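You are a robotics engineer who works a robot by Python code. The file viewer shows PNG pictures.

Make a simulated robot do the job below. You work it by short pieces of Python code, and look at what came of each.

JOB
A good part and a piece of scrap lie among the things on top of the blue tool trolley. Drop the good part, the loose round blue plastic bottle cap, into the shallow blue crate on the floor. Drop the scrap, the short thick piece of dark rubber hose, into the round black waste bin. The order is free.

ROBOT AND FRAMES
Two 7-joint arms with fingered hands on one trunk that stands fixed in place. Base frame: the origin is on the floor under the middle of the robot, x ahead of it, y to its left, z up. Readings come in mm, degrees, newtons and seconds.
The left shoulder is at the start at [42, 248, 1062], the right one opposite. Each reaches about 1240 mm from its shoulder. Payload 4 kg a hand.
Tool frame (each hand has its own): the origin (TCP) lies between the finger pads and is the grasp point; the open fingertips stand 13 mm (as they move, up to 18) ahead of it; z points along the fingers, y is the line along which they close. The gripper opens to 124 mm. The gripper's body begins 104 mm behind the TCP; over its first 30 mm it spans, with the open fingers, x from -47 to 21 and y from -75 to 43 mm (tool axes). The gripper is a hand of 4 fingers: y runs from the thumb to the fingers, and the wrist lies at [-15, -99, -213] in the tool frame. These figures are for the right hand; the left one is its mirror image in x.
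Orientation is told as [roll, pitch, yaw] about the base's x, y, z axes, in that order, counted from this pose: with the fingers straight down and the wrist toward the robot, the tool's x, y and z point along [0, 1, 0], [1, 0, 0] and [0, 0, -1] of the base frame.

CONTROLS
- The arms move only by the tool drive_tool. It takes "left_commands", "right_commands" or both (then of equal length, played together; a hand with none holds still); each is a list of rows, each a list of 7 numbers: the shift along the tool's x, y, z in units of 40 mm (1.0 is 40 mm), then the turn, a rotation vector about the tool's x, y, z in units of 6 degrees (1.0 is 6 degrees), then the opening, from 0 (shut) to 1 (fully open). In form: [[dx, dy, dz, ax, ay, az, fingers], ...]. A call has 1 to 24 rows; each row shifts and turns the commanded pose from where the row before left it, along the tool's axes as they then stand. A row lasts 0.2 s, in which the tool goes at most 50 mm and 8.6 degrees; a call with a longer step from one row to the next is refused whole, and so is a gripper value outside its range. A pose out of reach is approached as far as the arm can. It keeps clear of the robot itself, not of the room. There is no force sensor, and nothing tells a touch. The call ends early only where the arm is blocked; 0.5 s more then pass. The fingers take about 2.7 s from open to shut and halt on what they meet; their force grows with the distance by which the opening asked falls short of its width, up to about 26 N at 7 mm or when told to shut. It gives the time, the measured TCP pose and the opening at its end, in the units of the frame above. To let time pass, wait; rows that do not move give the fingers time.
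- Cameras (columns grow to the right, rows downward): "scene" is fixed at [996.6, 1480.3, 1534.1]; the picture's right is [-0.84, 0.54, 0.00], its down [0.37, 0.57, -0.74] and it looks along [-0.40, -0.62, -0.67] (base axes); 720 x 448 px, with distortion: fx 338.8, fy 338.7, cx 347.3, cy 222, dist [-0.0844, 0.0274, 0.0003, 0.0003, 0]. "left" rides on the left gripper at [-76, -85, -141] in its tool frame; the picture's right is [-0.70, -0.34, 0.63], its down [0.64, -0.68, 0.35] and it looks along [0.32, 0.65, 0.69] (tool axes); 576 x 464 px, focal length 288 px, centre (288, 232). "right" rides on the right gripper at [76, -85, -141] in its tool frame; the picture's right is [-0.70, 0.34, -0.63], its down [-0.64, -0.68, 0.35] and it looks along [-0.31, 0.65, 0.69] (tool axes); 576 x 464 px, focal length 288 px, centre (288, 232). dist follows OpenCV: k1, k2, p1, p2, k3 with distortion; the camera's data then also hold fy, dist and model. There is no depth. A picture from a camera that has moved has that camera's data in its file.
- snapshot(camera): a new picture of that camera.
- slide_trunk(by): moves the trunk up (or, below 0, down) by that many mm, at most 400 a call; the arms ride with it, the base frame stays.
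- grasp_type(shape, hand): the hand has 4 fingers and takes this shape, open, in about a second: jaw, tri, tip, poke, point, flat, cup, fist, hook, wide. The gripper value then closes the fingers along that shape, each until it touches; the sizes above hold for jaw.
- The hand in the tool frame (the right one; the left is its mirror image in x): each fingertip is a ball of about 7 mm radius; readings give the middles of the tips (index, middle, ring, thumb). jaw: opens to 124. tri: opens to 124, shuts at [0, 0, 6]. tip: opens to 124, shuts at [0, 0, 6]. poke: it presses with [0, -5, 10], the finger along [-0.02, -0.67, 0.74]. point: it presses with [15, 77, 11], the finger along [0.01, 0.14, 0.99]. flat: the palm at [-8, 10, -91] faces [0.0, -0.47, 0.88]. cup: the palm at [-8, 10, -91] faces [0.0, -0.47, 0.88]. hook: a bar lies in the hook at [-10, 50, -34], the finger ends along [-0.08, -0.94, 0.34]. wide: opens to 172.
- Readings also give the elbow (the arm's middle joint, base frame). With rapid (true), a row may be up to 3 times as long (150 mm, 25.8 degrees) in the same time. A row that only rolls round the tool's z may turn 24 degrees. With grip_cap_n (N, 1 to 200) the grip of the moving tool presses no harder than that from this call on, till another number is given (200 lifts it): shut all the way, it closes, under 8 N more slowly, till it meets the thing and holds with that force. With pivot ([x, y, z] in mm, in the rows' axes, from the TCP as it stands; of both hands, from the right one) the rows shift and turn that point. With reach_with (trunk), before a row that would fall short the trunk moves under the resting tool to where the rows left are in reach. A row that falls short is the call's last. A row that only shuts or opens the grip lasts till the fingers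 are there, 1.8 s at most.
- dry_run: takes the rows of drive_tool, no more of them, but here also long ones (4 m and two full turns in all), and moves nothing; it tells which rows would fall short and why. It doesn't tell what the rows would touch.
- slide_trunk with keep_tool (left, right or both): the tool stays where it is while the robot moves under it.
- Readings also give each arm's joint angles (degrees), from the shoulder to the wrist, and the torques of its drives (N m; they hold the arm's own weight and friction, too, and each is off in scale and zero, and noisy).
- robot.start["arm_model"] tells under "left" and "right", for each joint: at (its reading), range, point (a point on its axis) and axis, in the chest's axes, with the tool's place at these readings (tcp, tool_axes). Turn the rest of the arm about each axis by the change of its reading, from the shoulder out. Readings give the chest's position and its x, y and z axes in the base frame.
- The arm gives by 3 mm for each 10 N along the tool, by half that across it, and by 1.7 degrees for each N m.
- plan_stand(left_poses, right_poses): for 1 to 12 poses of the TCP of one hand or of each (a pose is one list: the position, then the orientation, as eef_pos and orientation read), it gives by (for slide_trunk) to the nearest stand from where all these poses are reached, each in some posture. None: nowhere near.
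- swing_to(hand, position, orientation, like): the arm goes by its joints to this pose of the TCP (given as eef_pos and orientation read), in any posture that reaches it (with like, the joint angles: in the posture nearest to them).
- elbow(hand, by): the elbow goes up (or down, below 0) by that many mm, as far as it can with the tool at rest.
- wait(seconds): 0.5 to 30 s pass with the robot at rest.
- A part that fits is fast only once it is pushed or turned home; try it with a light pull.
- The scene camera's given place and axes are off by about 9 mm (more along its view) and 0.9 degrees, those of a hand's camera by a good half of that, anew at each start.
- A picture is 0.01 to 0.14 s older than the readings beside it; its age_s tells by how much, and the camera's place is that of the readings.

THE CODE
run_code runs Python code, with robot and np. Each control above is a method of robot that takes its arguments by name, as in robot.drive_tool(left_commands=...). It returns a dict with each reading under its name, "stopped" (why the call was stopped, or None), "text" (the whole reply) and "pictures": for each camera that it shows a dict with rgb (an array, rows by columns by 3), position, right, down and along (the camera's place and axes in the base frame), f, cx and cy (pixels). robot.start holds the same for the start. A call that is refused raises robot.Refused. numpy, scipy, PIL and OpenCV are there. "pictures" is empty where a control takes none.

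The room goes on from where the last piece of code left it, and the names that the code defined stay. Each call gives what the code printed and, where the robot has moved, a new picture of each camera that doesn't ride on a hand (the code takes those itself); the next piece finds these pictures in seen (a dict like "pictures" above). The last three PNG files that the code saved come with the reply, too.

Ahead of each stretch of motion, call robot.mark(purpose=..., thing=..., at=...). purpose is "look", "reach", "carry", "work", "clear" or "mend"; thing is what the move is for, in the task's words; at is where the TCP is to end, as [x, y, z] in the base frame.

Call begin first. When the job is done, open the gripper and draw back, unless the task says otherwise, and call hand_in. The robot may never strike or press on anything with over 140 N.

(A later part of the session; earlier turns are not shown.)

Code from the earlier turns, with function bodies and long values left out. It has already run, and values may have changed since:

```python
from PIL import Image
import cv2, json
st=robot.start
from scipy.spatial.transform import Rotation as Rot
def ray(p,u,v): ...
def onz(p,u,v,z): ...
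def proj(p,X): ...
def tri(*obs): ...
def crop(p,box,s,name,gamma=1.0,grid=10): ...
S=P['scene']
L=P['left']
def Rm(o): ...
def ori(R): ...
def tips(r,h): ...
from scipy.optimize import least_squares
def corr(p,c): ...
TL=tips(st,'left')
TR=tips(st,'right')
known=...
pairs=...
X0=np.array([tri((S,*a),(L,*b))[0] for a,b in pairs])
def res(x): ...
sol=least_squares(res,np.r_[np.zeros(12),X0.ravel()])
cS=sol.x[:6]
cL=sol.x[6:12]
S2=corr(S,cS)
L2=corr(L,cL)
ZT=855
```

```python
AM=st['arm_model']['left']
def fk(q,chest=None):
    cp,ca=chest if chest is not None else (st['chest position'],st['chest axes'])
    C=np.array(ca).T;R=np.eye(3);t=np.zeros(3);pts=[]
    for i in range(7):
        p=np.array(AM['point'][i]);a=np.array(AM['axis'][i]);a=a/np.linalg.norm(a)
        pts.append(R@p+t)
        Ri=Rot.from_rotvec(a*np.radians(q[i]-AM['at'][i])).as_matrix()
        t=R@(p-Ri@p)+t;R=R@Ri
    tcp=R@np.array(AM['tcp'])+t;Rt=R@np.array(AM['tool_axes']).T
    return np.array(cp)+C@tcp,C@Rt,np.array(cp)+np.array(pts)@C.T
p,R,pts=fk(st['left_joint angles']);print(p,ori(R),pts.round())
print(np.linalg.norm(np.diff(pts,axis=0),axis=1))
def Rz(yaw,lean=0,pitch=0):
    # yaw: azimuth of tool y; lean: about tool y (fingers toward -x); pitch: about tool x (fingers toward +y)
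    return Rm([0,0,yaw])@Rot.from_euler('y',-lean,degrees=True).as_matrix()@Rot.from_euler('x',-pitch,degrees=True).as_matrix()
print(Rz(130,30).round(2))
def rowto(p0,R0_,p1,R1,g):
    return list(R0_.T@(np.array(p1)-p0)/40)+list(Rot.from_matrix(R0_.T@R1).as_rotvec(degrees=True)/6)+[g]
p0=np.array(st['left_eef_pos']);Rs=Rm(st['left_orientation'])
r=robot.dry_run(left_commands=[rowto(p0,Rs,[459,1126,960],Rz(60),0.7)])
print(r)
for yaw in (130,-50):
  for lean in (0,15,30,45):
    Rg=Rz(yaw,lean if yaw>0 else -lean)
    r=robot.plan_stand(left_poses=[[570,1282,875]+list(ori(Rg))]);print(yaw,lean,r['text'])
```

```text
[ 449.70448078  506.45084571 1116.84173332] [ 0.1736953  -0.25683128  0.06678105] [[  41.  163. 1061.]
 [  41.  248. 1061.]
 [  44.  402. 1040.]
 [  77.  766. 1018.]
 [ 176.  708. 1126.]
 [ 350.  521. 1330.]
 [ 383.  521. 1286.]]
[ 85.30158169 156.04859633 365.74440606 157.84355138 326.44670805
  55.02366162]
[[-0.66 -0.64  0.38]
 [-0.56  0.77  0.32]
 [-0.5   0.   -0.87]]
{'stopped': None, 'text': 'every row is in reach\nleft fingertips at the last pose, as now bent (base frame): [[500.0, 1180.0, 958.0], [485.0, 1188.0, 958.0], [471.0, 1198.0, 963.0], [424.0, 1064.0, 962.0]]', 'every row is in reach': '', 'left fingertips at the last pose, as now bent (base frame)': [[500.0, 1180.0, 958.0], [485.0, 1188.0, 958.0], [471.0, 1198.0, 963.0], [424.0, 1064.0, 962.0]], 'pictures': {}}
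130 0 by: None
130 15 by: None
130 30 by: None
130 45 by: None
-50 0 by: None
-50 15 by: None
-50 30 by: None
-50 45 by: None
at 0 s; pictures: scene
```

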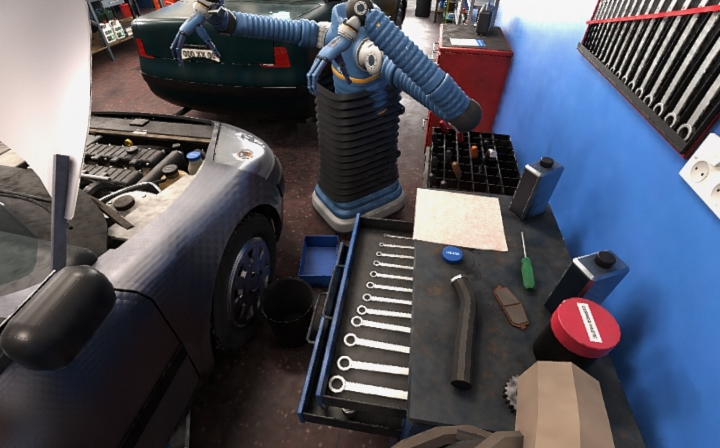

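```python
lo,hi=np.array(AM['range']).T
q0=np.array(st['left_joint angles'])
_p,_R,_=fk(q0); toff=_R.T@(p0-_p)
def ik(p,R,qs,chest=None,w=0.02,marg=2):
    def f(q):
        pp,RR,_=fk(q,chest)
        return np.r_[pp-p,Rot.from_matrix(R.T@RR).as_rotvec()*300,w*(q-qs)]
    s=least_squares(f,np.clip(qs,lo+marg+.1,hi-marg-.1),bounds=(lo+marg,hi-marg))
    return s.x,np.linalg.norm(s.fun[:6])
rng=np.random.default_rng(0)
for lean in (15,30,45,60):
    Rg=Rz(130,lean);best=None
    for k in range(6):
        q,e=ik(np.array([570,1282,875.]),Rg,rng.uniform(lo,hi) if k else q0)
        if best is None or e<best[1]-.5: best=(q,e)
    print(lean,best[0].round(),round(best[1],1),ori(Rg).round())
    r=robot.dry_run(left_commands=[rowto(p0,Rs,[570,1282,875],Rg,0.7)]);print(r['text'])
```

```text
15 [ 93.  62. -35.   8.   7. -66.  84.] 47.8 [-15.   0. 130.]
left hand would fall short: row 1 (row 1: the arm is stretched; short by 54.0 mm and 9.0 degrees; no clear posture reaches the last pose from here; with reach_with the robot looks for a place from which the rows are in reach)
left fingertips at the last pose, as now bent (base frame): [[533.0, 1339.0, 875.0], [520.0, 1328.0, 871.0], [506.0, 1317.0, 871.0], [615.0, 1227.0, 877.0]]
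30 [ 90.  63. -30.   9.   5. -57.  91.] 9.7 [-30.   0. 130.]
left hand would fall short: row 1 (row 1: the arm is stretched; short by 10.0 mm and 2.0 degrees; the last pose is in reach with the trunk moved by -100.0 mm; with reach_with the robot looks for a place from which the rows are in reach)
left fingertips at the last pose, as now bent (base frame): [[533.0, 1339.0, 878.0], [522.0, 1329.0, 869.0], [508.0, 1319.0, 865.0], [615.0, 1227.0, 877.0]]
45 [ 57.  67.  -3.  35.   5. -58. 104.] 0.0 [-45.   0. 130.]
every row is in reach
left fingertips at the last pose, as now bent (base frame): [[533.0, 1339.0, 880.0], [524.0, 1331.0, 868.0], [511.0, 1322.0, 860.0], [615.0, 1227.0, 878.0]]
60 [ 38.  65.  13.  45.  -1. -49. 119.] 0.0 [-60.   0. 130.]
every row is in reach
left fingertips at the last pose, as now bent (base frame): [[532.0, 1338.0, 883.0], [526.0, 1333.0, 868.0], [515.0, 1325.0, 855.0], [615.0, 1228.0, 878.0]]
at 0 s; pictures: scene
```

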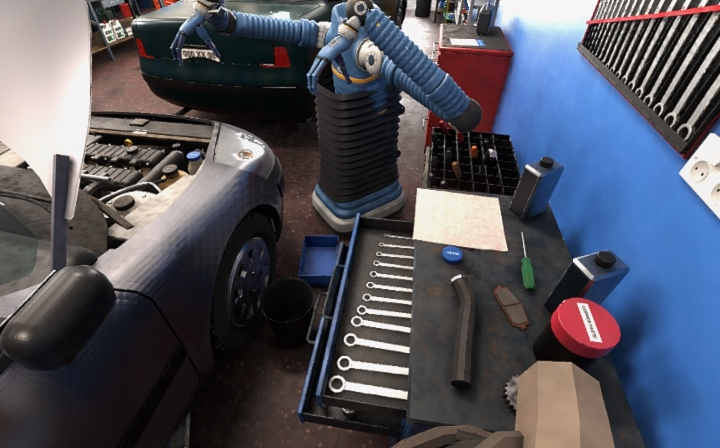

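```python
crop(S,(380,20,600,240),5,'a.png',0.55,20)
crop(S,(130,100,340,380),4,'b.png',0.6,20)
crop(L,(300,380,576,464),5,'c.png',0.6,20)
for z in (300,400,500,600,700): print(z,[onz(S2,u,v,z).round()[:2] for u,v in [(433,128),(511,134),(429,185),(519,186)]])
```

```text
300 [array([-819., -184.]), array([-1266.,   201.]), array([-290.,  347.]), array([-755.,  653.])]
400 [array([-672.,  -48.]), array([-1082.,   305.]), array([-185.,  439.]), array([-612.,  720.])]
500 [array([-524.,   87.]), array([-898.,  409.]), array([-80., 531.]), array([-470.,  788.])]
600 [array([-376.,  222.]), array([-714.,  513.]), array([ 25., 623.]), array([-327.,  855.])]
700 [array([-228.,  357.]), array([-530.,  617.]), array([130., 715.]), array([-184.,  922.])]
at 0 s; pictures: a.png, b.png, c.png
```

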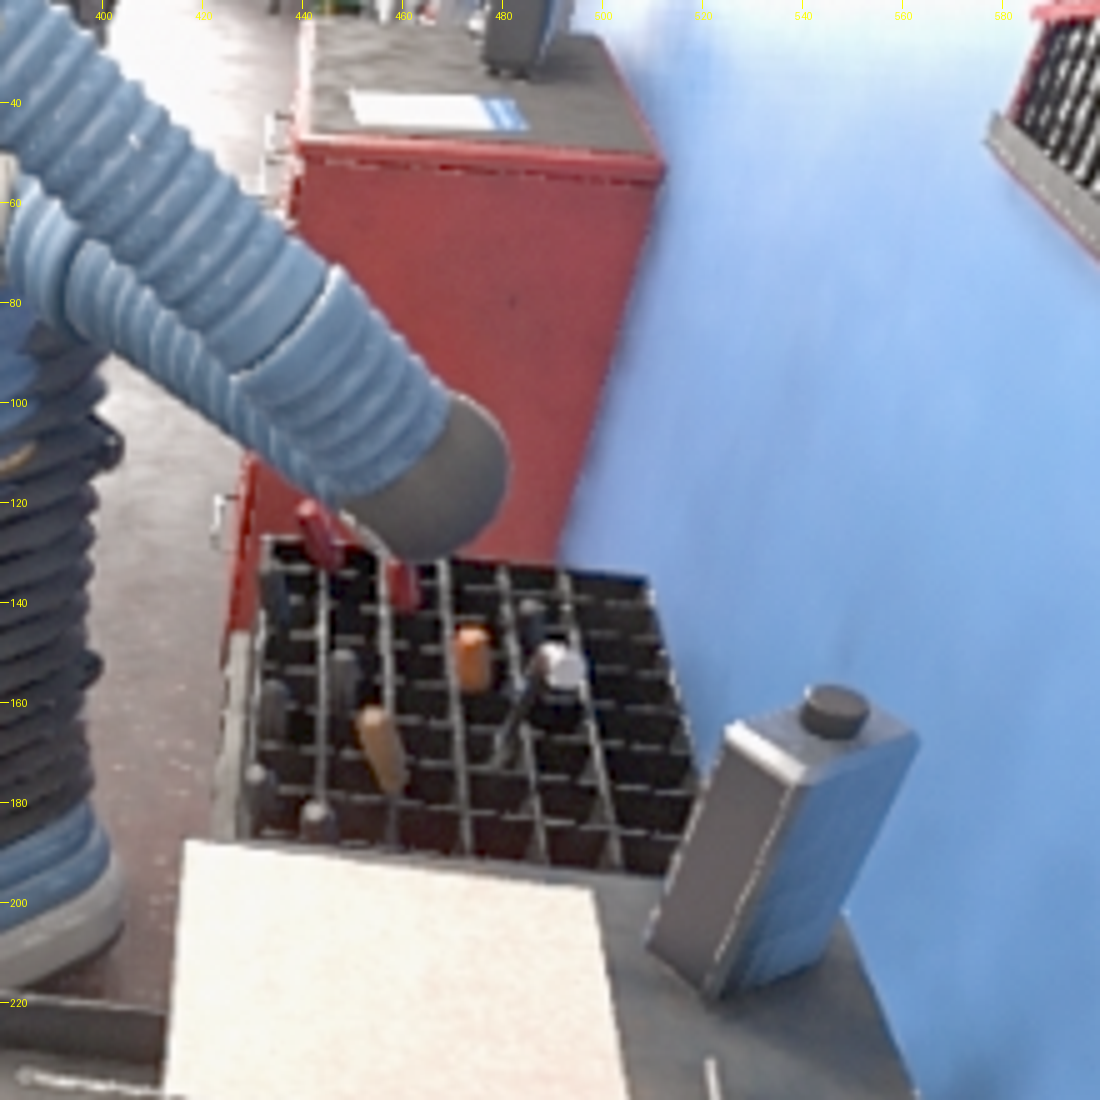

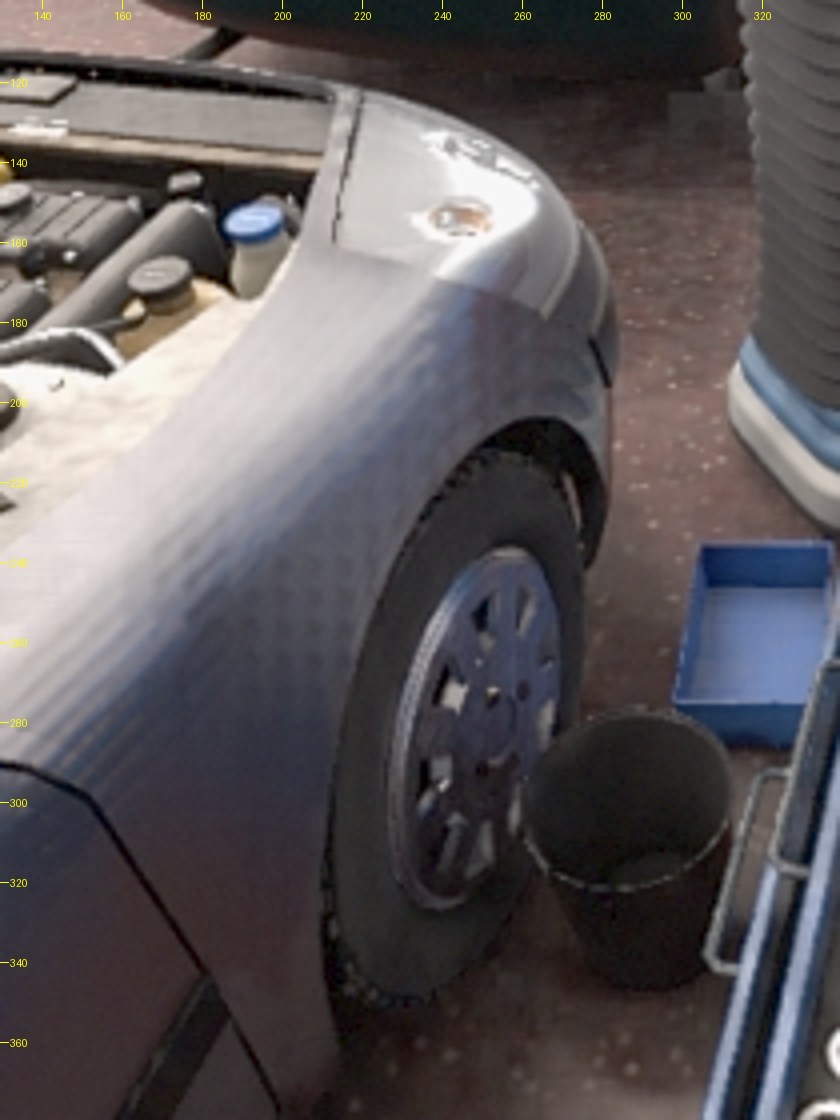

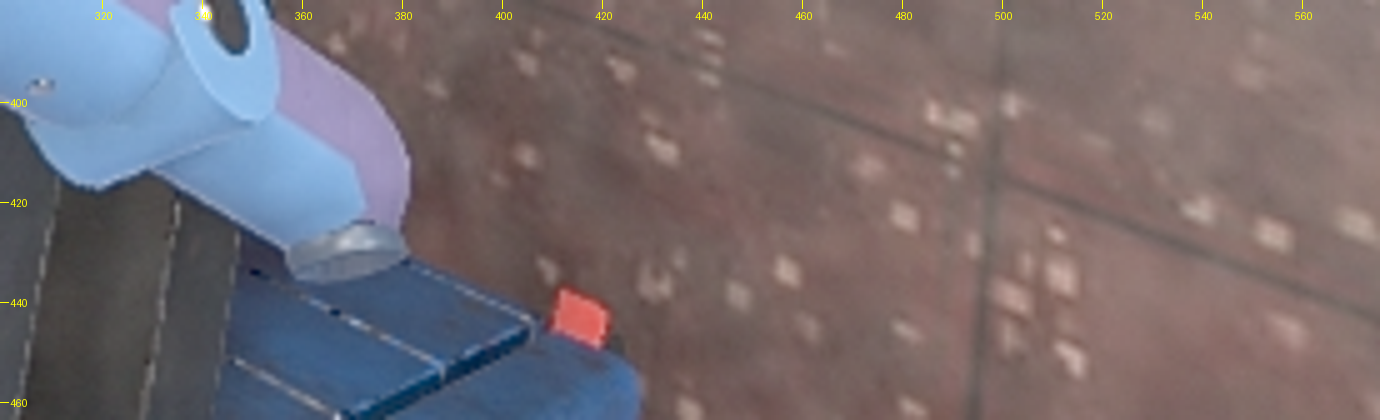

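```python
tt=np.array([810-341,1372-853,0.]);tt/=np.linalg.norm(tt);nn=np.array([tt[1],-tt[0],0]);RM=np.stack([tt,nn,[0,0,1]])
def rm(X): return (RM@np.array(X,float)).round()
for n,a,b in [('lampring',(245,154),(517,94)),('lampc',(213,161),(433,68)),('lampc2',(238,169),(430,128)),('lampc3',(265,179),(506,170)),('wheel',(249.5,282),(408,225.5)),('bolt',(252.5,274),(420,235)),('arch',(276,241),(541,235)),('coolcap',(169,168),(437,14)),('dr1',(357.5,213),(344,351))]:
    X,e=tri((S2,*a),(L2,*b));print(n,X,e,rm(X))
for n,X in dict(bin=(781,610,267),crate=(471,323,113),c0=(341,853,855),c1=(810,1372,855),dr2=(550,711,598),dr3=(957,1168,598),sh=(41,248,1061),cap=(459,1126,870),can=(162,1087,855),canb=(171,1141,855),oil=(379,1360,855),jar=(496,1412,855)).items(): print(n,rm(X))
for z in (740,760,780): print(z,rm(onz(S2,357.5,213,z)),rm(onz(S2,317,395,z)),rm(onz(L2,344,351,z)),rm(onz(S2,335,265,z-30)),rm(onz(S2,322.5,314,z-30)))
for z in (540,570): print(z,rm(onz(S2,306,338,z)),rm(onz(S2,319,293,z)))
```

```text
lampring [707.2 183.2 766.1] [2.2, 2.2] [610. 402. 766.]
lampc [849.2 221.9 803.5] [0.9, 0.9] [734. 481. 804.]
lampc2 [771.8 297.9 775.1] [5.8, 5.8] [738. 373. 775.]
lampc3 [663.3 252.9 659.8] [0.6, 0.6] [632. 323. 660.]
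wheel [890.6 455.9 304.2] [2.1, 2.1] [935. 355. 304.]
bolt [850.2 438.2 308.3] [15.5, 15.5] [895. 337. 308.]
arch [658.8 202.  217.2] [2.2, 2.2] [592. 353. 217.]
coolcap [1013.2   99.8  762.4] [2.4, 2.4] [753. 685. 762.]
dr1 [510.5 704.5 721.4] [30.1, 30.1] [865. -94. 721.]
bin [976. 170. 267.]
crate [555. 133. 113.]
c0 [ 862. -319.  855.]
c1 [1561. -319.  855.]
dr2 [896. -69. 598.]
dr3 [1508.  -73.  598.]
sh [ 211. -136. 1061.]
cap [1143. -414.  870.]
can [ 915. -609.  855.]
canb [ 961. -638.  855.]
oil [1263. -631.  855.]
jar [1380. -579.  855.]
740 [ 881. -126.  740.] [1506. -128.  740.] [859. -62. 740.] [1103.  -89.  710.] [1281.  -89.  710.]
760 [ 904. -129.  760.] [1513. -132.  760.] [848. -61. 760.] [1119.  -92.  730.] [1293.  -93.  730.]
780 [ 926. -132.  780.] [1520. -135.  780.] [837. -59. 780.] [1135.  -96.  750.] [1305.  -97.  750.]
540 [1275.  -23.  540.] [1099.  -25.  540.]
570 [1290.  -30.  570.] [1120.  -31.  570.]
at 0 s; pictures: none, as the robot has not moved
```

```python
from scipy.interpolate import CubicSpline, PchipInterpolator
from scipy.spatial.transform import RotationSpline
def path(W,vmax=45,wmax=7.5,ramp=2.5,n=None):
    """W: list of (pos,R,g). Returns sampled poses (without the first), eased at both ends."""
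    Pp=np.array([w[0] for w in W],float);Rr=Rot.from_matrix(np.array([w[1] for w in W]));G=np.array([w[2] for w in W],float)
    seg=[max(np.linalg.norm(Pp[i+1]-Pp[i])/vmax,np.degrees((Rr[i].inv()*Rr[i+1]).magnitude())/wmax,1e-3) for i in range(len(W)-1)]
    u=np.r_[0,np.cumsum(seg)]
    fp=PchipInterpolator(u,Pp);fr=RotationSpline(u,Rr);fg=PchipInterpolator(u,G)
    uu=np.linspace(0,u[-1],800);pp=fp(uu);rr=fr(uu)
    ds=np.maximum(np.linalg.norm(np.diff(pp,axis=0),axis=1)/vmax,np.degrees((rr[:-1].inv()*rr[1:]).magnitude())/wmax)
    s=np.r_[0,np.cumsum(ds)]
    N=n or 1
    while True:
        k=np.arange(N)+.5;v=np.minimum(1,np.minimum(k,N-k)/ramp+0.1)
        if v.sum()>=s[-1] or n: break
        N+=1
    us=np.interp(np.cumsum(v)/v.sum()*s[-1],s,uu)
    return [(fp(x),fr(x).as_matrix(),float(np.clip(fg(x),0,1))) for x in us]
def rows(cur,poses):
    out=[];p,R=cur[:2]
    for pp,RR,g in poses: out.append([float(x) for x in rowto(p,R,pp,RR,g)]);p,R=np.array(pp),RR
    return out
def show(r):
    for k in ('stopped','time_s','left_eef_pos','left_orientation','left_opening','left_fingertips','left_joint angles','left_elbow','chest position','right_eef_pos'): print(k,r.get(k))
def simq(poses,q,chest=None,every=2):
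    out=[]
    for i,(p,R,g) in enumerate(poses):
        q,e=ik(np.array(p),R,q,chest,w=0.05);pts=fk(q,chest)[2];out.append((q,pts))
        if i%every==0 or i==len(poses)-1: print(i,rm(p),'q',q.round(),'e',round(e,1),'elb',rm(pts[3]),'wr',rm(pts[5]))
    return q
cur=(p0,Rs,1.0)
pl=path([cur,([459,1126,950],Rz(35),0.70)])
print(len(pl));qa=simq(pl,q0,every=4)
print(robot.dry_run(left_commands=rows(cur,pl))['text'])
```

```text
17
0 [ 694.  -13. 1107.] q [  16.   80.   37.  129.   87. -101.   34.] e 0.0 elb [ 620. -454. 1000.] wr [ 638.  -95. 1320.]
4 [ 807. -114. 1067.] q [  11.   69.   47.  119.   73. -109.   19.] e 0.0 elb [ 599. -444.  898.] wr [ 740. -187. 1281.]
8 [ 929. -223. 1025.] q [   7.   66.   52.  103.   62. -105.    6.] e 0.0 elb [ 583. -449.  873.] wr [ 851. -284. 1238.]
12 [1052. -332.  982.] q [  7.  69.  51.  82.  56. -94.  -3.] e 0.0 elb [ 591. -455.  900.] wr [ 964. -380. 1195.]
16 [1143. -414.  950.] q [ 11.  77.  40.  60.  59. -80.  -8.] e 0.0 elb [ 612. -455.  964.] wr [1050. -451. 1163.]
every row is in reach
left fingertips at the last pose, as now bent (base frame): [[520.0, 1157.0, 948.0], [510.0, 1171.0, 948.0], [501.0, 1186.0, 953.0], [402.0, 1085.0, 951.0]]
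at 0 s; pictures: scene
```

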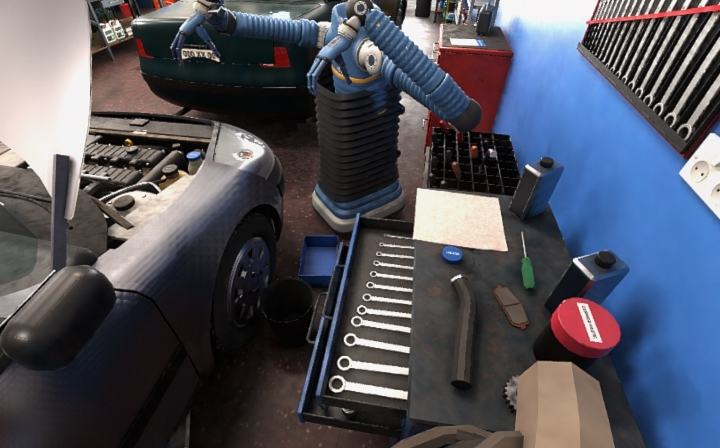

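```python
def ik_el(p,R,qs,ez,chest=None,ax=np.array([0,0,1.])):
    def f(q):
        pp,RR,pts=fk(q,chest)
        return np.r_[pp-p,Rot.from_matrix(R.T@RR).as_rotvec()*300,0.2*(pts[3]@ax-ez),0.001*(q-qs)]
    s=least_squares(f,np.clip(qs,lo+2.1,hi-2.1),bounds=(lo+2,hi-2));return s.x,np.linalg.norm(s.fun[:6])
pg=np.array([459,1126,950.]);Rc=Rz(35)
qg,e=ik_el(pg,Rc,qa,1070);print(qg.round(),e)
for s in np.linspace(0,1,9):
    p,R,pts=fk(q0+(qg-q0)*s);print(rm(p),ori(R).round(),'elb',rm(pts[3]),'wr',rm(pts[5]))
```

```text
[-64.  84.  90.  60.  81. -67.  -3.] 0.29791549369125014
[ 677.   -6. 1117.] [ 0. -0.  0.] elb [ 620. -456. 1018.] wr [ 621.  -90. 1330.]
[ 748.  -16. 1116.] [-4.  0.  3.] elb [ 613. -465. 1017.] wr [ 699. -107. 1327.]
[ 821.  -38. 1106.] [-7.  0.  6.] elb [ 607. -473. 1018.] wr [ 774. -134. 1316.]
[ 893.  -72. 1088.] [-9.  0. 10.] elb [ 601. -480. 1021.] wr [ 844. -169. 1297.]
[ 961. -119. 1064.] [-9.  0. 15.] elb [ 595. -487. 1026.] wr [ 906. -214. 1272.]
[1023. -178. 1036.] [-9.  0. 20.] elb [ 591. -492. 1032.] wr [ 958. -265. 1245.]
[1075. -247. 1006.] [-7.  0. 25.] elb [ 587. -496. 1039.] wr [1000. -323. 1216.]
[1115. -327.  976.] [-4.  0. 30.] elb [ 585. -499. 1047.] wr [1031. -386. 1188.]
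[1143. -414.  950.] [-0.  0. 35.] elb [ 584. -500. 1055.] wr [1050. -451. 1163.]
at 0 s; pictures: none, as the robot has not moved
```

```python
qg,e=ik_el(pg,Rc,qa,1005);print(qg.round(),e)
mz=min(fk(q0+(qg-q0)*s)[2][3][2] for s in np.linspace(0,1,9));print('min elbow',mz)
assert mz>970
robot.mark(purpose='reach',thing='blue plastic bottle cap',at=[459,1126,876])
r=robot.swing_to(hand='left',position=pg.tolist(),orientation=ori(Rc).tolist(),like=qg.tolist());show(r)
r1=robot.snapshot(camera='left');La=r1['pictures']['left'];La2=corr(La,cL);rA=r
crop(La,(0,0,576,464),2,'a.png',0.7,50)
print(proj(La2,[[459,1126,870],[512,1199,873],[542,1258,873],[690,1382,873]]))
```

```text
[-14.  81.  53.  60.  70. -74.  -5.] 4.8714788061188146e-05
min elbow 1004.999284228075
stopped None
time_s 3.0
left_eef_pos [460.6, 1127.5, 947.6]
left_orientation [0.0, -0.1, 34.8]
left_opening 123.7
left_fingertips [[-7.9, 68.7, 4.6], [9.1, 68.7, 4.8], [26.1, 69.8, 0.3], [-0.6, -69.0, 0.3]]
left_joint angles [-10.2, 79.8, 52.2, 61.8, 67.1, -75.9, -4.6]
left_elbow [42.2, 765.7, 998.3]
chest position [5.8, 5.1, 1065.9]
right_eef_pos [770.8, 81.8, 1152.3]
[[364.28634878 313.34373907]
 [297.54381543 255.85825719]
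 [261.14345776 235.5404534 ]
 [221.91511542 160.33482823]]
at 3 s; pictures: scene, a.png
```

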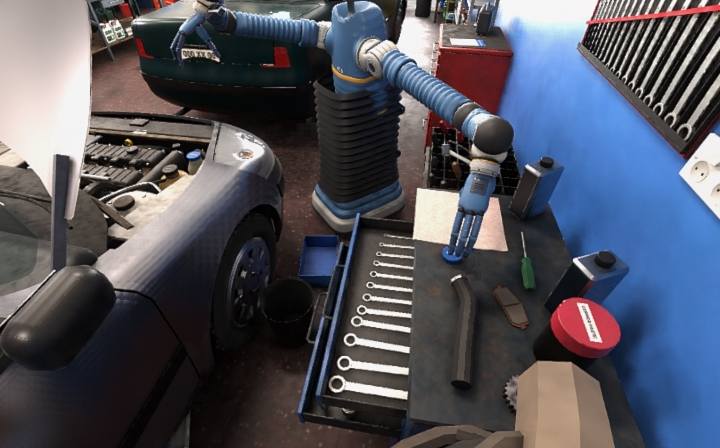

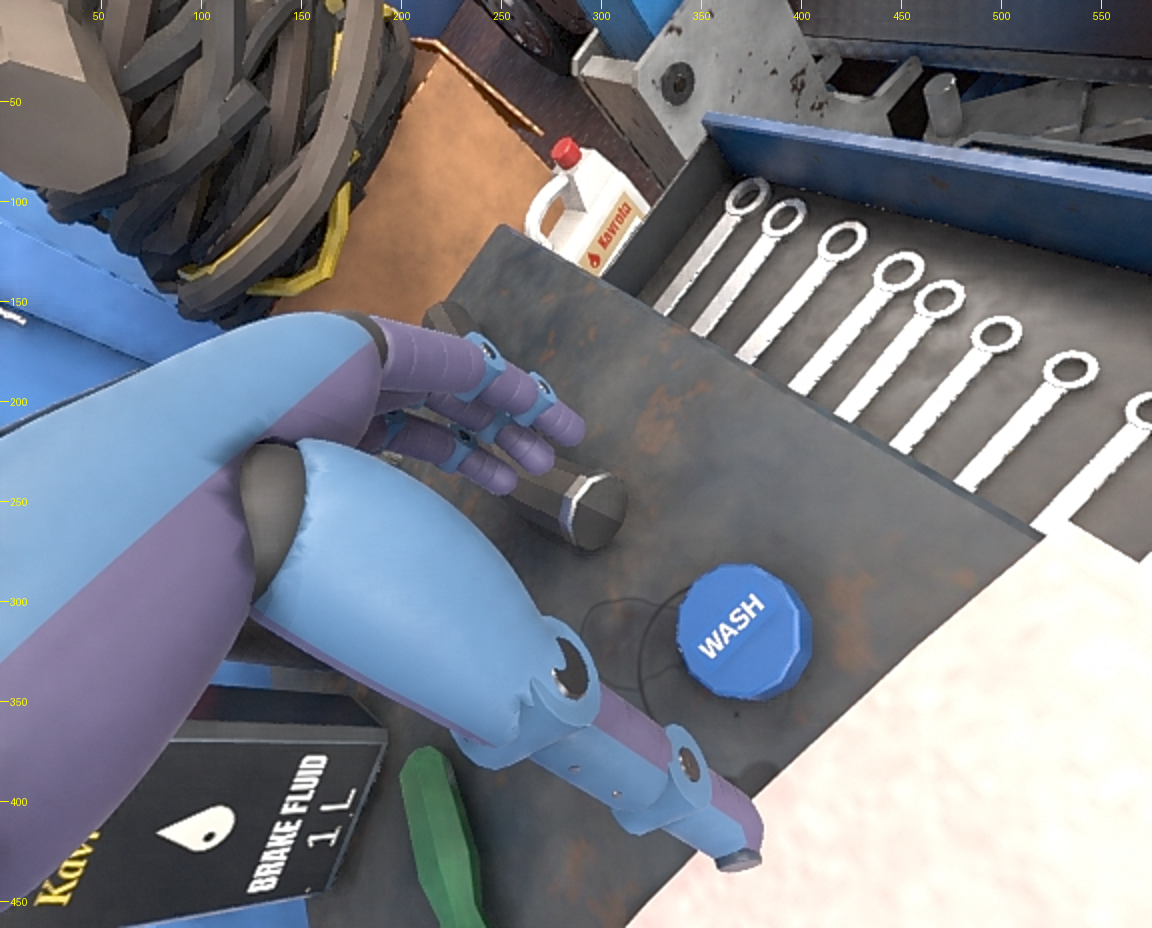

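```python
Sa=seen['scene']
crop(La,(240,210,420,360),7,'a.png',0.8,10)
crop(Sa,(430,200,500,290),12,'b.png',0.7,5)
crop(S,(435,235,480,290),18,'c.png',0.7,5)
TA=tips(rA,'left');print(proj(S2,TA))
```

```text
[[449.61549954 251.91959764]
 [456.85709566 254.02859955]
 [464.55520929 255.13450893]
 [462.37145735 215.13579586]]
at 3 s; pictures: a.png, b.png, c.png
```

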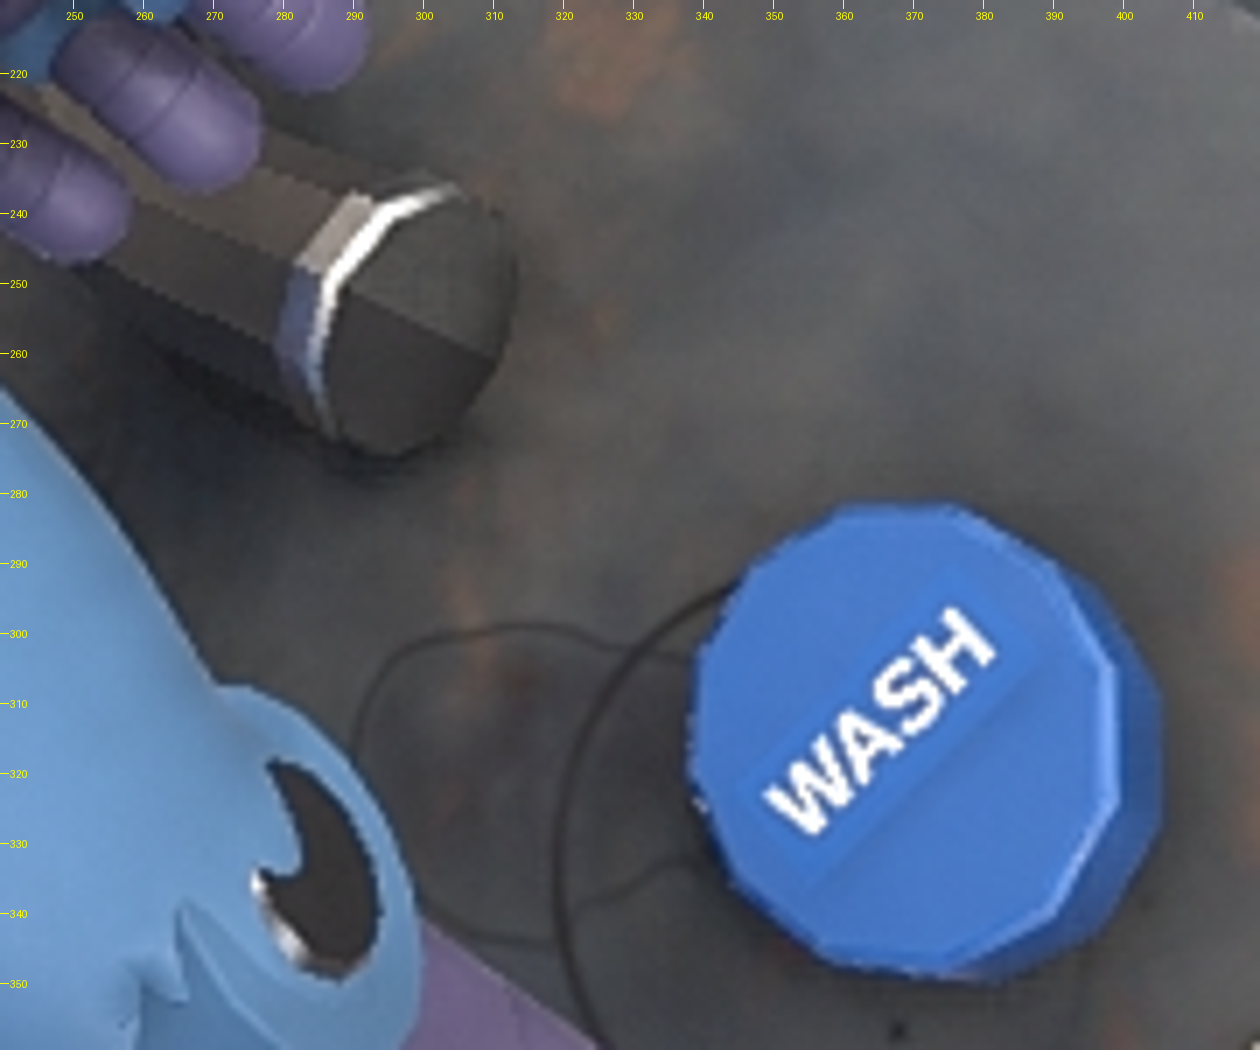

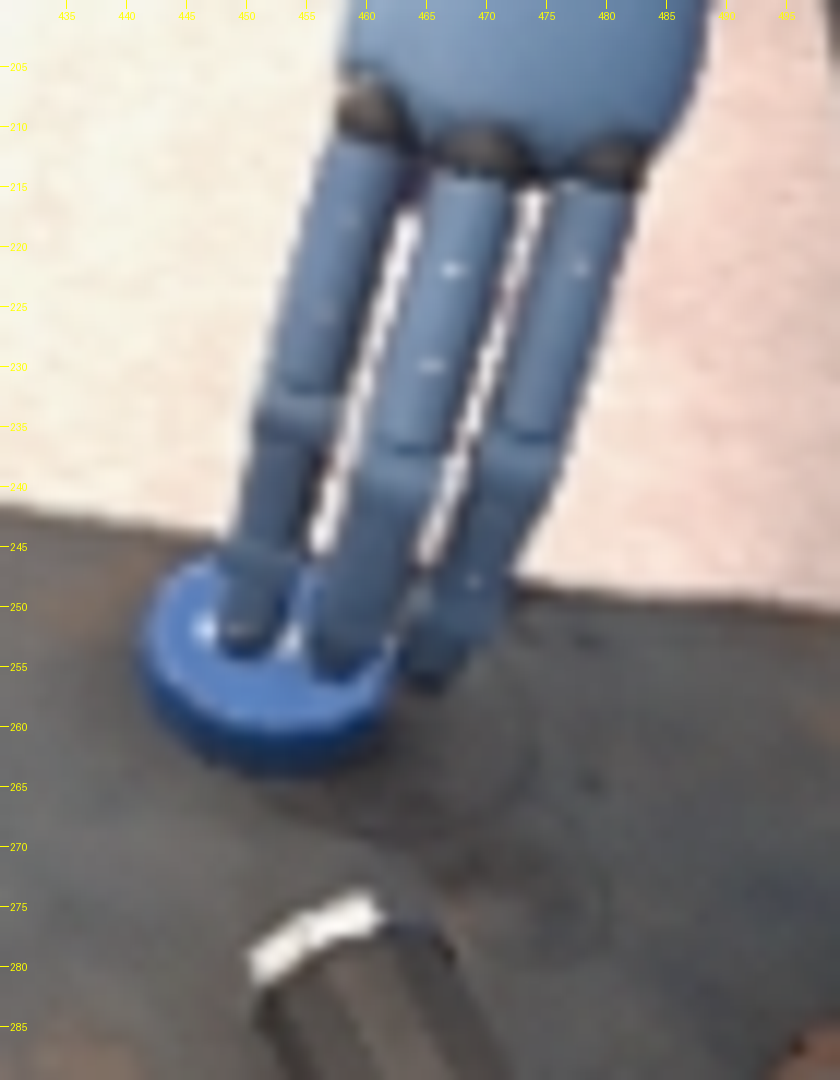

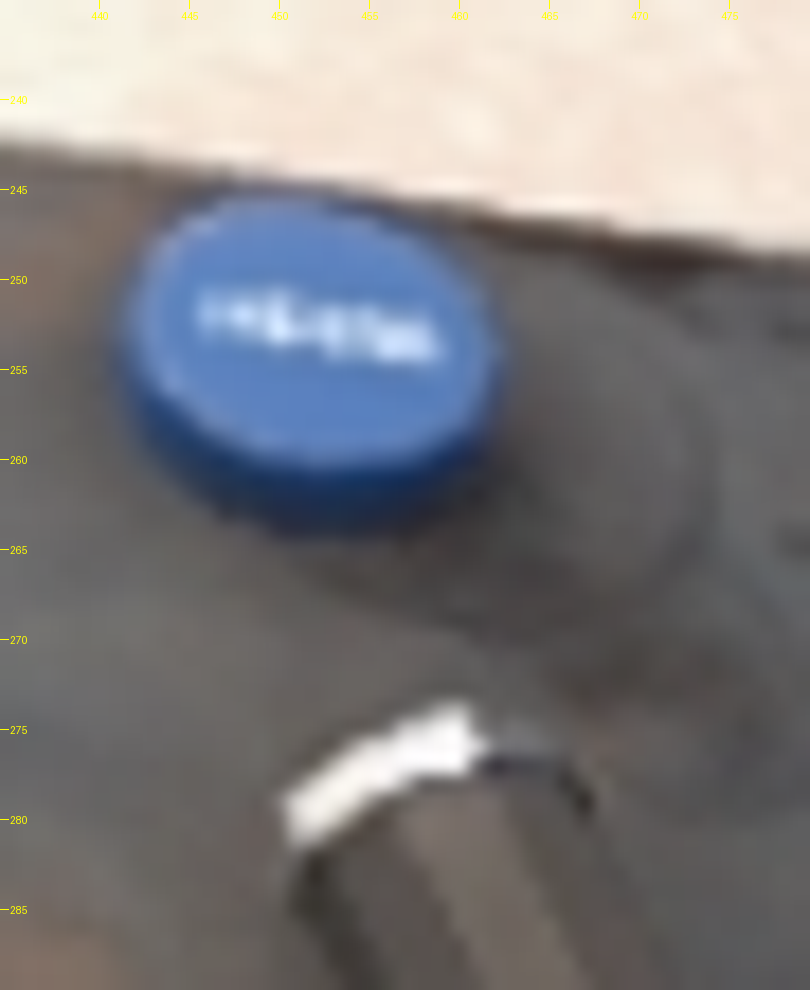

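```python
known2=known+[('S',TA[0],(450,251.8),0.7),('S',TA[1],(457.5,253.7),0.7),('S',TA[2],(465,254.8),0.7)]
obs=[{'S':a,'L':b} for a,b in pairs]
obs[2]['A']=(250,112.5); obs[3]['A']=(521,268)
obs[8]['A']=(535,184); obs[9]['A']=(498,167); obs[10]['A']=(469.5,149)
obs+= [{'S':(452,252.8),'A':(368.3,315.3)},  #12 cap top
       {'S':(356.4,321),'L':(202.7,357.3),'A':(449,135.5)},{'S':(350,339.2),'A':(421,120)},{'S':(344.2,363.2),'A':(392,108.5)},{'S':(337,384),'A':(373.5,98)},
       {'S':(467.3,256.8-0),'A':(368,356.7)} ][:5]
cams=lambda x:{'S':corr(S,x[:6]),'L':corr(L,x[6:12]),'A':corr(La,x[6:12])}
c0=cams(np.r_[cS,cL])
X0=[]
for o in obs:
    X,e=tri(*[(c0[k],*uv) for k,uv in o.items()]);X0.append(X);print(X,e)
def res2(x):
    c=cams(x);X=x[12:].reshape(-1,3)
    r=[x[:3]/np.array([5,5,9]),x[3:6]/0.6,x[6:9]/3.5,x[9:12]/0.35]
    for k,Q,uv,sg in known2: r.append((proj(c[k],Q)[0]-uv)/sg)
    for o,Q in zip(obs,X):
        for k,uv in o.items(): r.append((proj(c[k],Q)[0]-uv)/0.8)
    r.append(np.array([X[2,2]-X[3,2]])/3)
    return np.concatenate(r)
sol=least_squares(res2,np.r_[cS,cL,np.ravel(X0)],loss='soft_l1');cS=sol.x[:6];cL=sol.x[6:12]
print(cS.round(2),cL.round(2),sol.cost);XX=sol.x[12:].reshape(-1,3);print(XX.round(1))
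S2=corr(S,cS);L2=corr(L,cL);La2=corr(La,cL)
zc=XX[12,2]
print([onz(La2,u,v,zc).round(1) for u,v in [(338,316),(399,316),(368,281.5),(368,348.7)]])
for z in (850,853,856,859): print(z,onz(La2,405.3,318,z).round(1))
```

```text
[780.  608.  267.5] [2.6, 2.6]
[635.1 393.5 113.1] [0.8, 0.8]
[ 808.6 1372.3  850.7] [0.9, 4.8, 5.0]
[ 499.5 1023.   854.6] [2.3, 3.5, 5.3]
[504.8 890.  720. ] [0.0, 0.0]
[536.5 918.4 720.8] [0.0, 0.0]
[566.4 945.9 720.9] [0.1, 0.1]
[598.6 976.3 721. ] [0.1, 0.1]
[ 628.4 1004.4  719.5] [1.6, 3.2, 4.2]
[ 661.4 1034.9  718.9] [1.6, 4.2, 5.1]
[ 697.1 1061.7  719.9] [1.3, 4.5, 5.2]
[551.4 710.8 598.2] [1.4, 1.4]
[ 457.4 1124.3  867.5] [0.8, 0.8]
[ 727.4 1084.7  720.7] [2.3, 4.6, 5.3]
[ 770.7 1118.3  714.9] [1.3, 1.3]
[ 817.5 1164.   713.6] [0.7, 0.7]
[ 859.1 1198.   713.7] [0.4, 0.4]
[ 0.76  5.97  3.27 -0.51 -1.04 -0.02] [-3.55  2.96  0.29 -0.23  0.15 -0.81] 12.364906381542518
[[ 780.1  601.3  261.9]
 [ 636.6  383.1  106. ]
 [ 805.5 1370.9  847.6]
 [ 498.3 1022.9  848.4]
 [ 502.6  886.3  715.4]
 [ 534.2  914.9  716.1]
 [ 563.9  942.4  716.1]
 [ 596.1  972.9  716. ]
 [ 628.7 1002.3  716.9]
 [ 661.2 1032.6  716.1]
 [ 696.7 1059.6  717.4]
 [ 551.3  705.8  594.1]
 [ 458.8 1122.8  866.2]
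 [ 727.  1082.1  718.4]
 [ 771.3 1117.7  717.9]
 [ 817.7 1163.2  716.8]
 [ 859.  1197.2  717.1]]
[array([ 456.8, 1150.3,  866.2]), array([ 459.7, 1098.3,  866.2]), array([ 486.4, 1124.1,  866.2]), array([ 433.9, 1122. ,  866.2])]
850 [ 460.5 1099.1  850. ]
853 [ 460.1 1098.1  853. ]
856 [ 459.8 1097.1  856. ]
859 [ 459.4 1096.1  859. ]
at 3 s; pictures: none, as the robot has not moved
```

```python
def now(r,g): return (np.array(r['left_eef_pos'],float),Rm(r['left_orientation']),g)
cur=now(rA,1.0)
pl=path([cur,([459,1123.5,871],Rc,0.62)],vmax=22,ramp=2)
pl=[(p,R,max(0.62,1-0.1*(i+1))) for i,(p,R,g) in enumerate(pl)]
print(len(pl),[round(x[0][2]) for x in pl])
r=robot.drive_tool(left_commands=rows(cur,pl));show(r);rB=r
Lb=robot.snapshot(camera='left')['pictures']['left'];Lb2=corr(Lb,cL)
crop(Lb,(180,150,440,400),4,'a.png',0.8,20)
crop(robot.snapshot(camera='scene')['pictures']['scene'],(420,210,490,300),10,'b.png',0.7,10)
print(tips(r,'left').round(1),proj(Lb2,XX[12]))
```

```text
6 [942, 927, 909, 892, 877, 871]
stopped None
time_s 5.4
left_eef_pos [458.4, 1122.7, 872.4]
left_orientation [0.0, 0.1, 35.2]
left_opening 76.3
left_fingertips [[-7.6, 46.1, 4.7], [9.0, 46.0, 4.9], [24.5, 48.0, -0.3], [0.4, -45.8, 4.8]]
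left_joint angles [-12.3, 75.4, 50.3, 64.4, 66.3, -71.3, -3.5]
left_elbow [26.7, 756.5, 957.2]
chest position [5.7, 5.1, 1065.9]
right_eef_pos [770.8, 82.0, 1152.3]
[[ 500.4 1143.1  867.6]
 [ 490.8 1156.6  867.4]
 [ 483.5 1170.4  872.6]
 [ 420.7 1096.6  867.7]] [[308.1174666  292.68554596]]
at 5 s; pictures: scene, a.png, b.png
```

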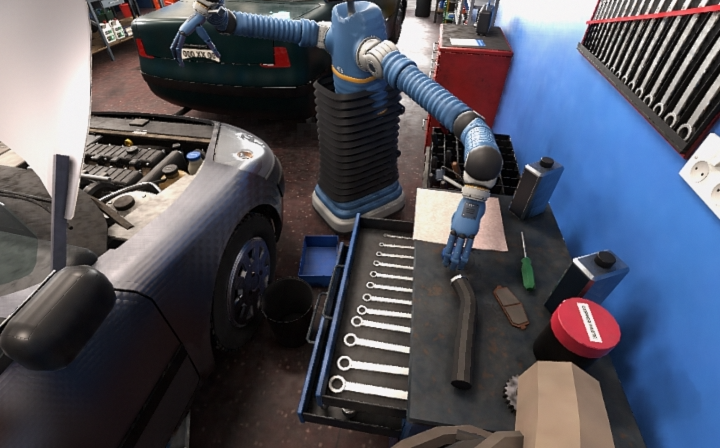

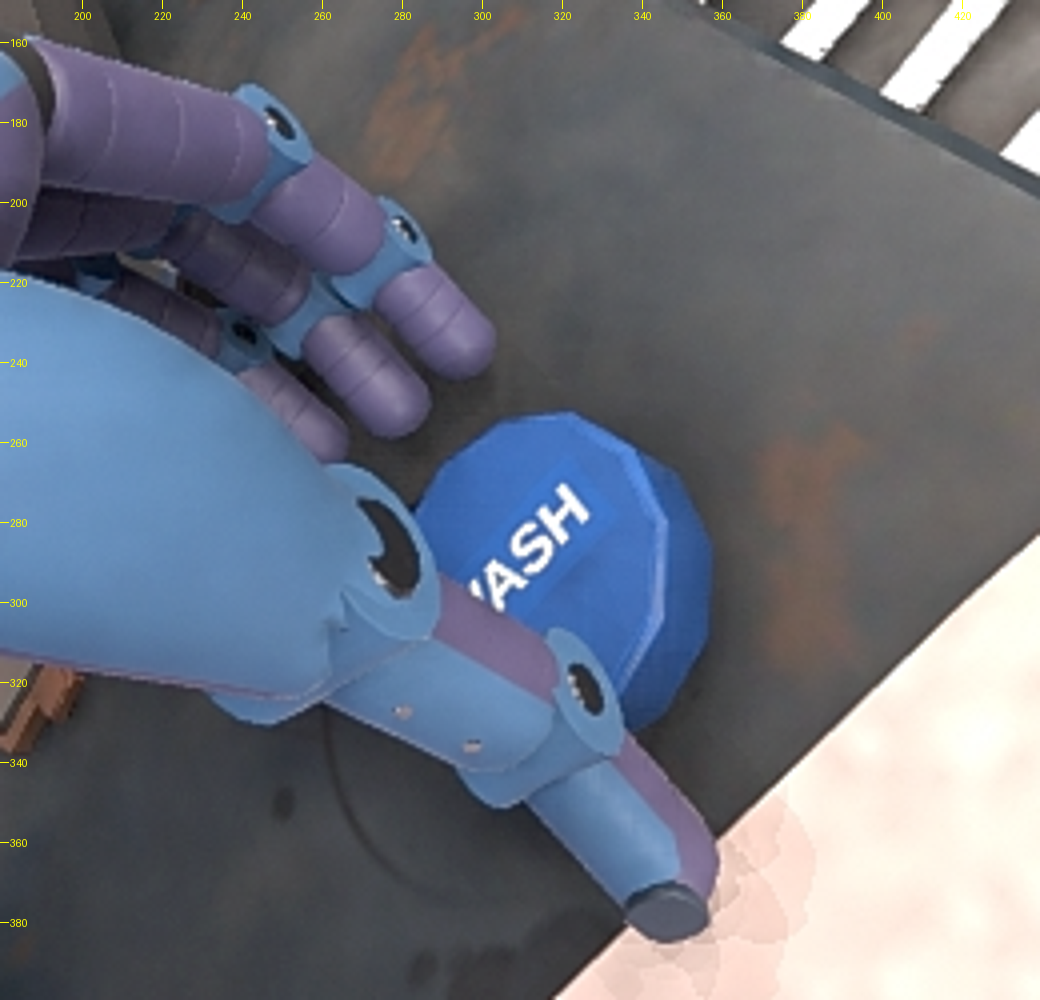

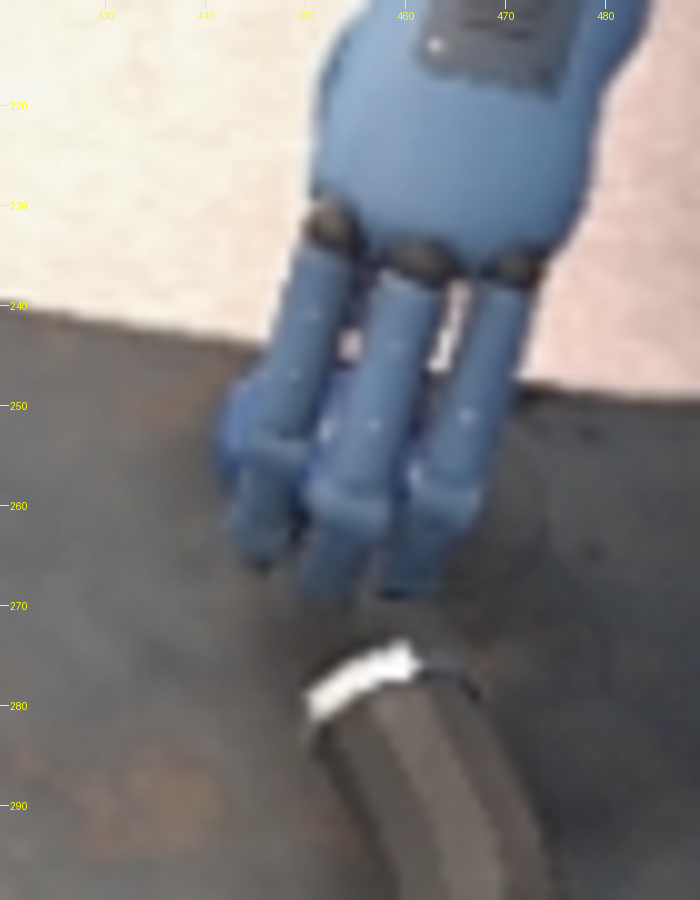

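```python
print('spot',tri((La2,367.7,356.7),(Lb2,250,350.3)))
print('H',tri((La2,377.5,300.5),(Lb2,321.5,276.3)))
print('top vertex',tri((La2,398.7,305),(Lb2,346,279)), tri((La2,399,324),(Lb2,345,303)))
print('bot vertex',tri((La2,405,309),(Lb2,357.5,286.5)), tri((La2,405,326.5),(Lb2,356.5,308)))
print(onz(Lb2,346,279,866),onz(Lb2,345,303,866))
```

```text
spot (array([ 427. , 1085.8,  944.2]), [2.3, 2.3])
H (array([ 471.5, 1118.5,  859.3]), [0.5, 0.5])
top vertex (array([ 469.3, 1101.7,  857.3]), [0.1, 0.1]) (array([ 455. , 1102. ,  855.9]), [0.0, 0.0])
bot vertex (array([ 469.1, 1103.3,  838.4]), [0.2, 0.2]) (array([ 455.1, 1103.7,  837.3]), [0.1, 0.1])
[ 467.21625764 1096.76824773  866.        ] [ 453.336012   1096.32807801  866.        ]
at 5 s; pictures: none, as the robot has not moved
```

```python
def ortho(p,z,x0,y0,w,h,res=1.0,dx=0,dy=0,rot=0):
    gx,gy=np.meshgrid(np.arange(w)*res,np.arange(h)*res)
    uv=proj(p,np.stack([x0+gx.ravel()+dx,y0+gy.ravel()+dy,np.full(gx.size,z)],1)).astype(np.float32)
    return cv2.remap(p['rgb'],uv[:,0].reshape(h,w),uv[:,1].reshape(h,w),cv2.INTER_LINEAR)
A=ortho(La2,848,300,980,520,460);B=ortho(Lb2,848,300,980,520,460);C=ortho(S2,848,300,980,520,460)
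Image.fromarray(np.hstack([A,B,C])[::-1]).save('a.png')
crop(Lb,(0,0,576,464),2,'b.png',0.7,50)
```

```text
at 5 s; pictures: a.png, b.png
```

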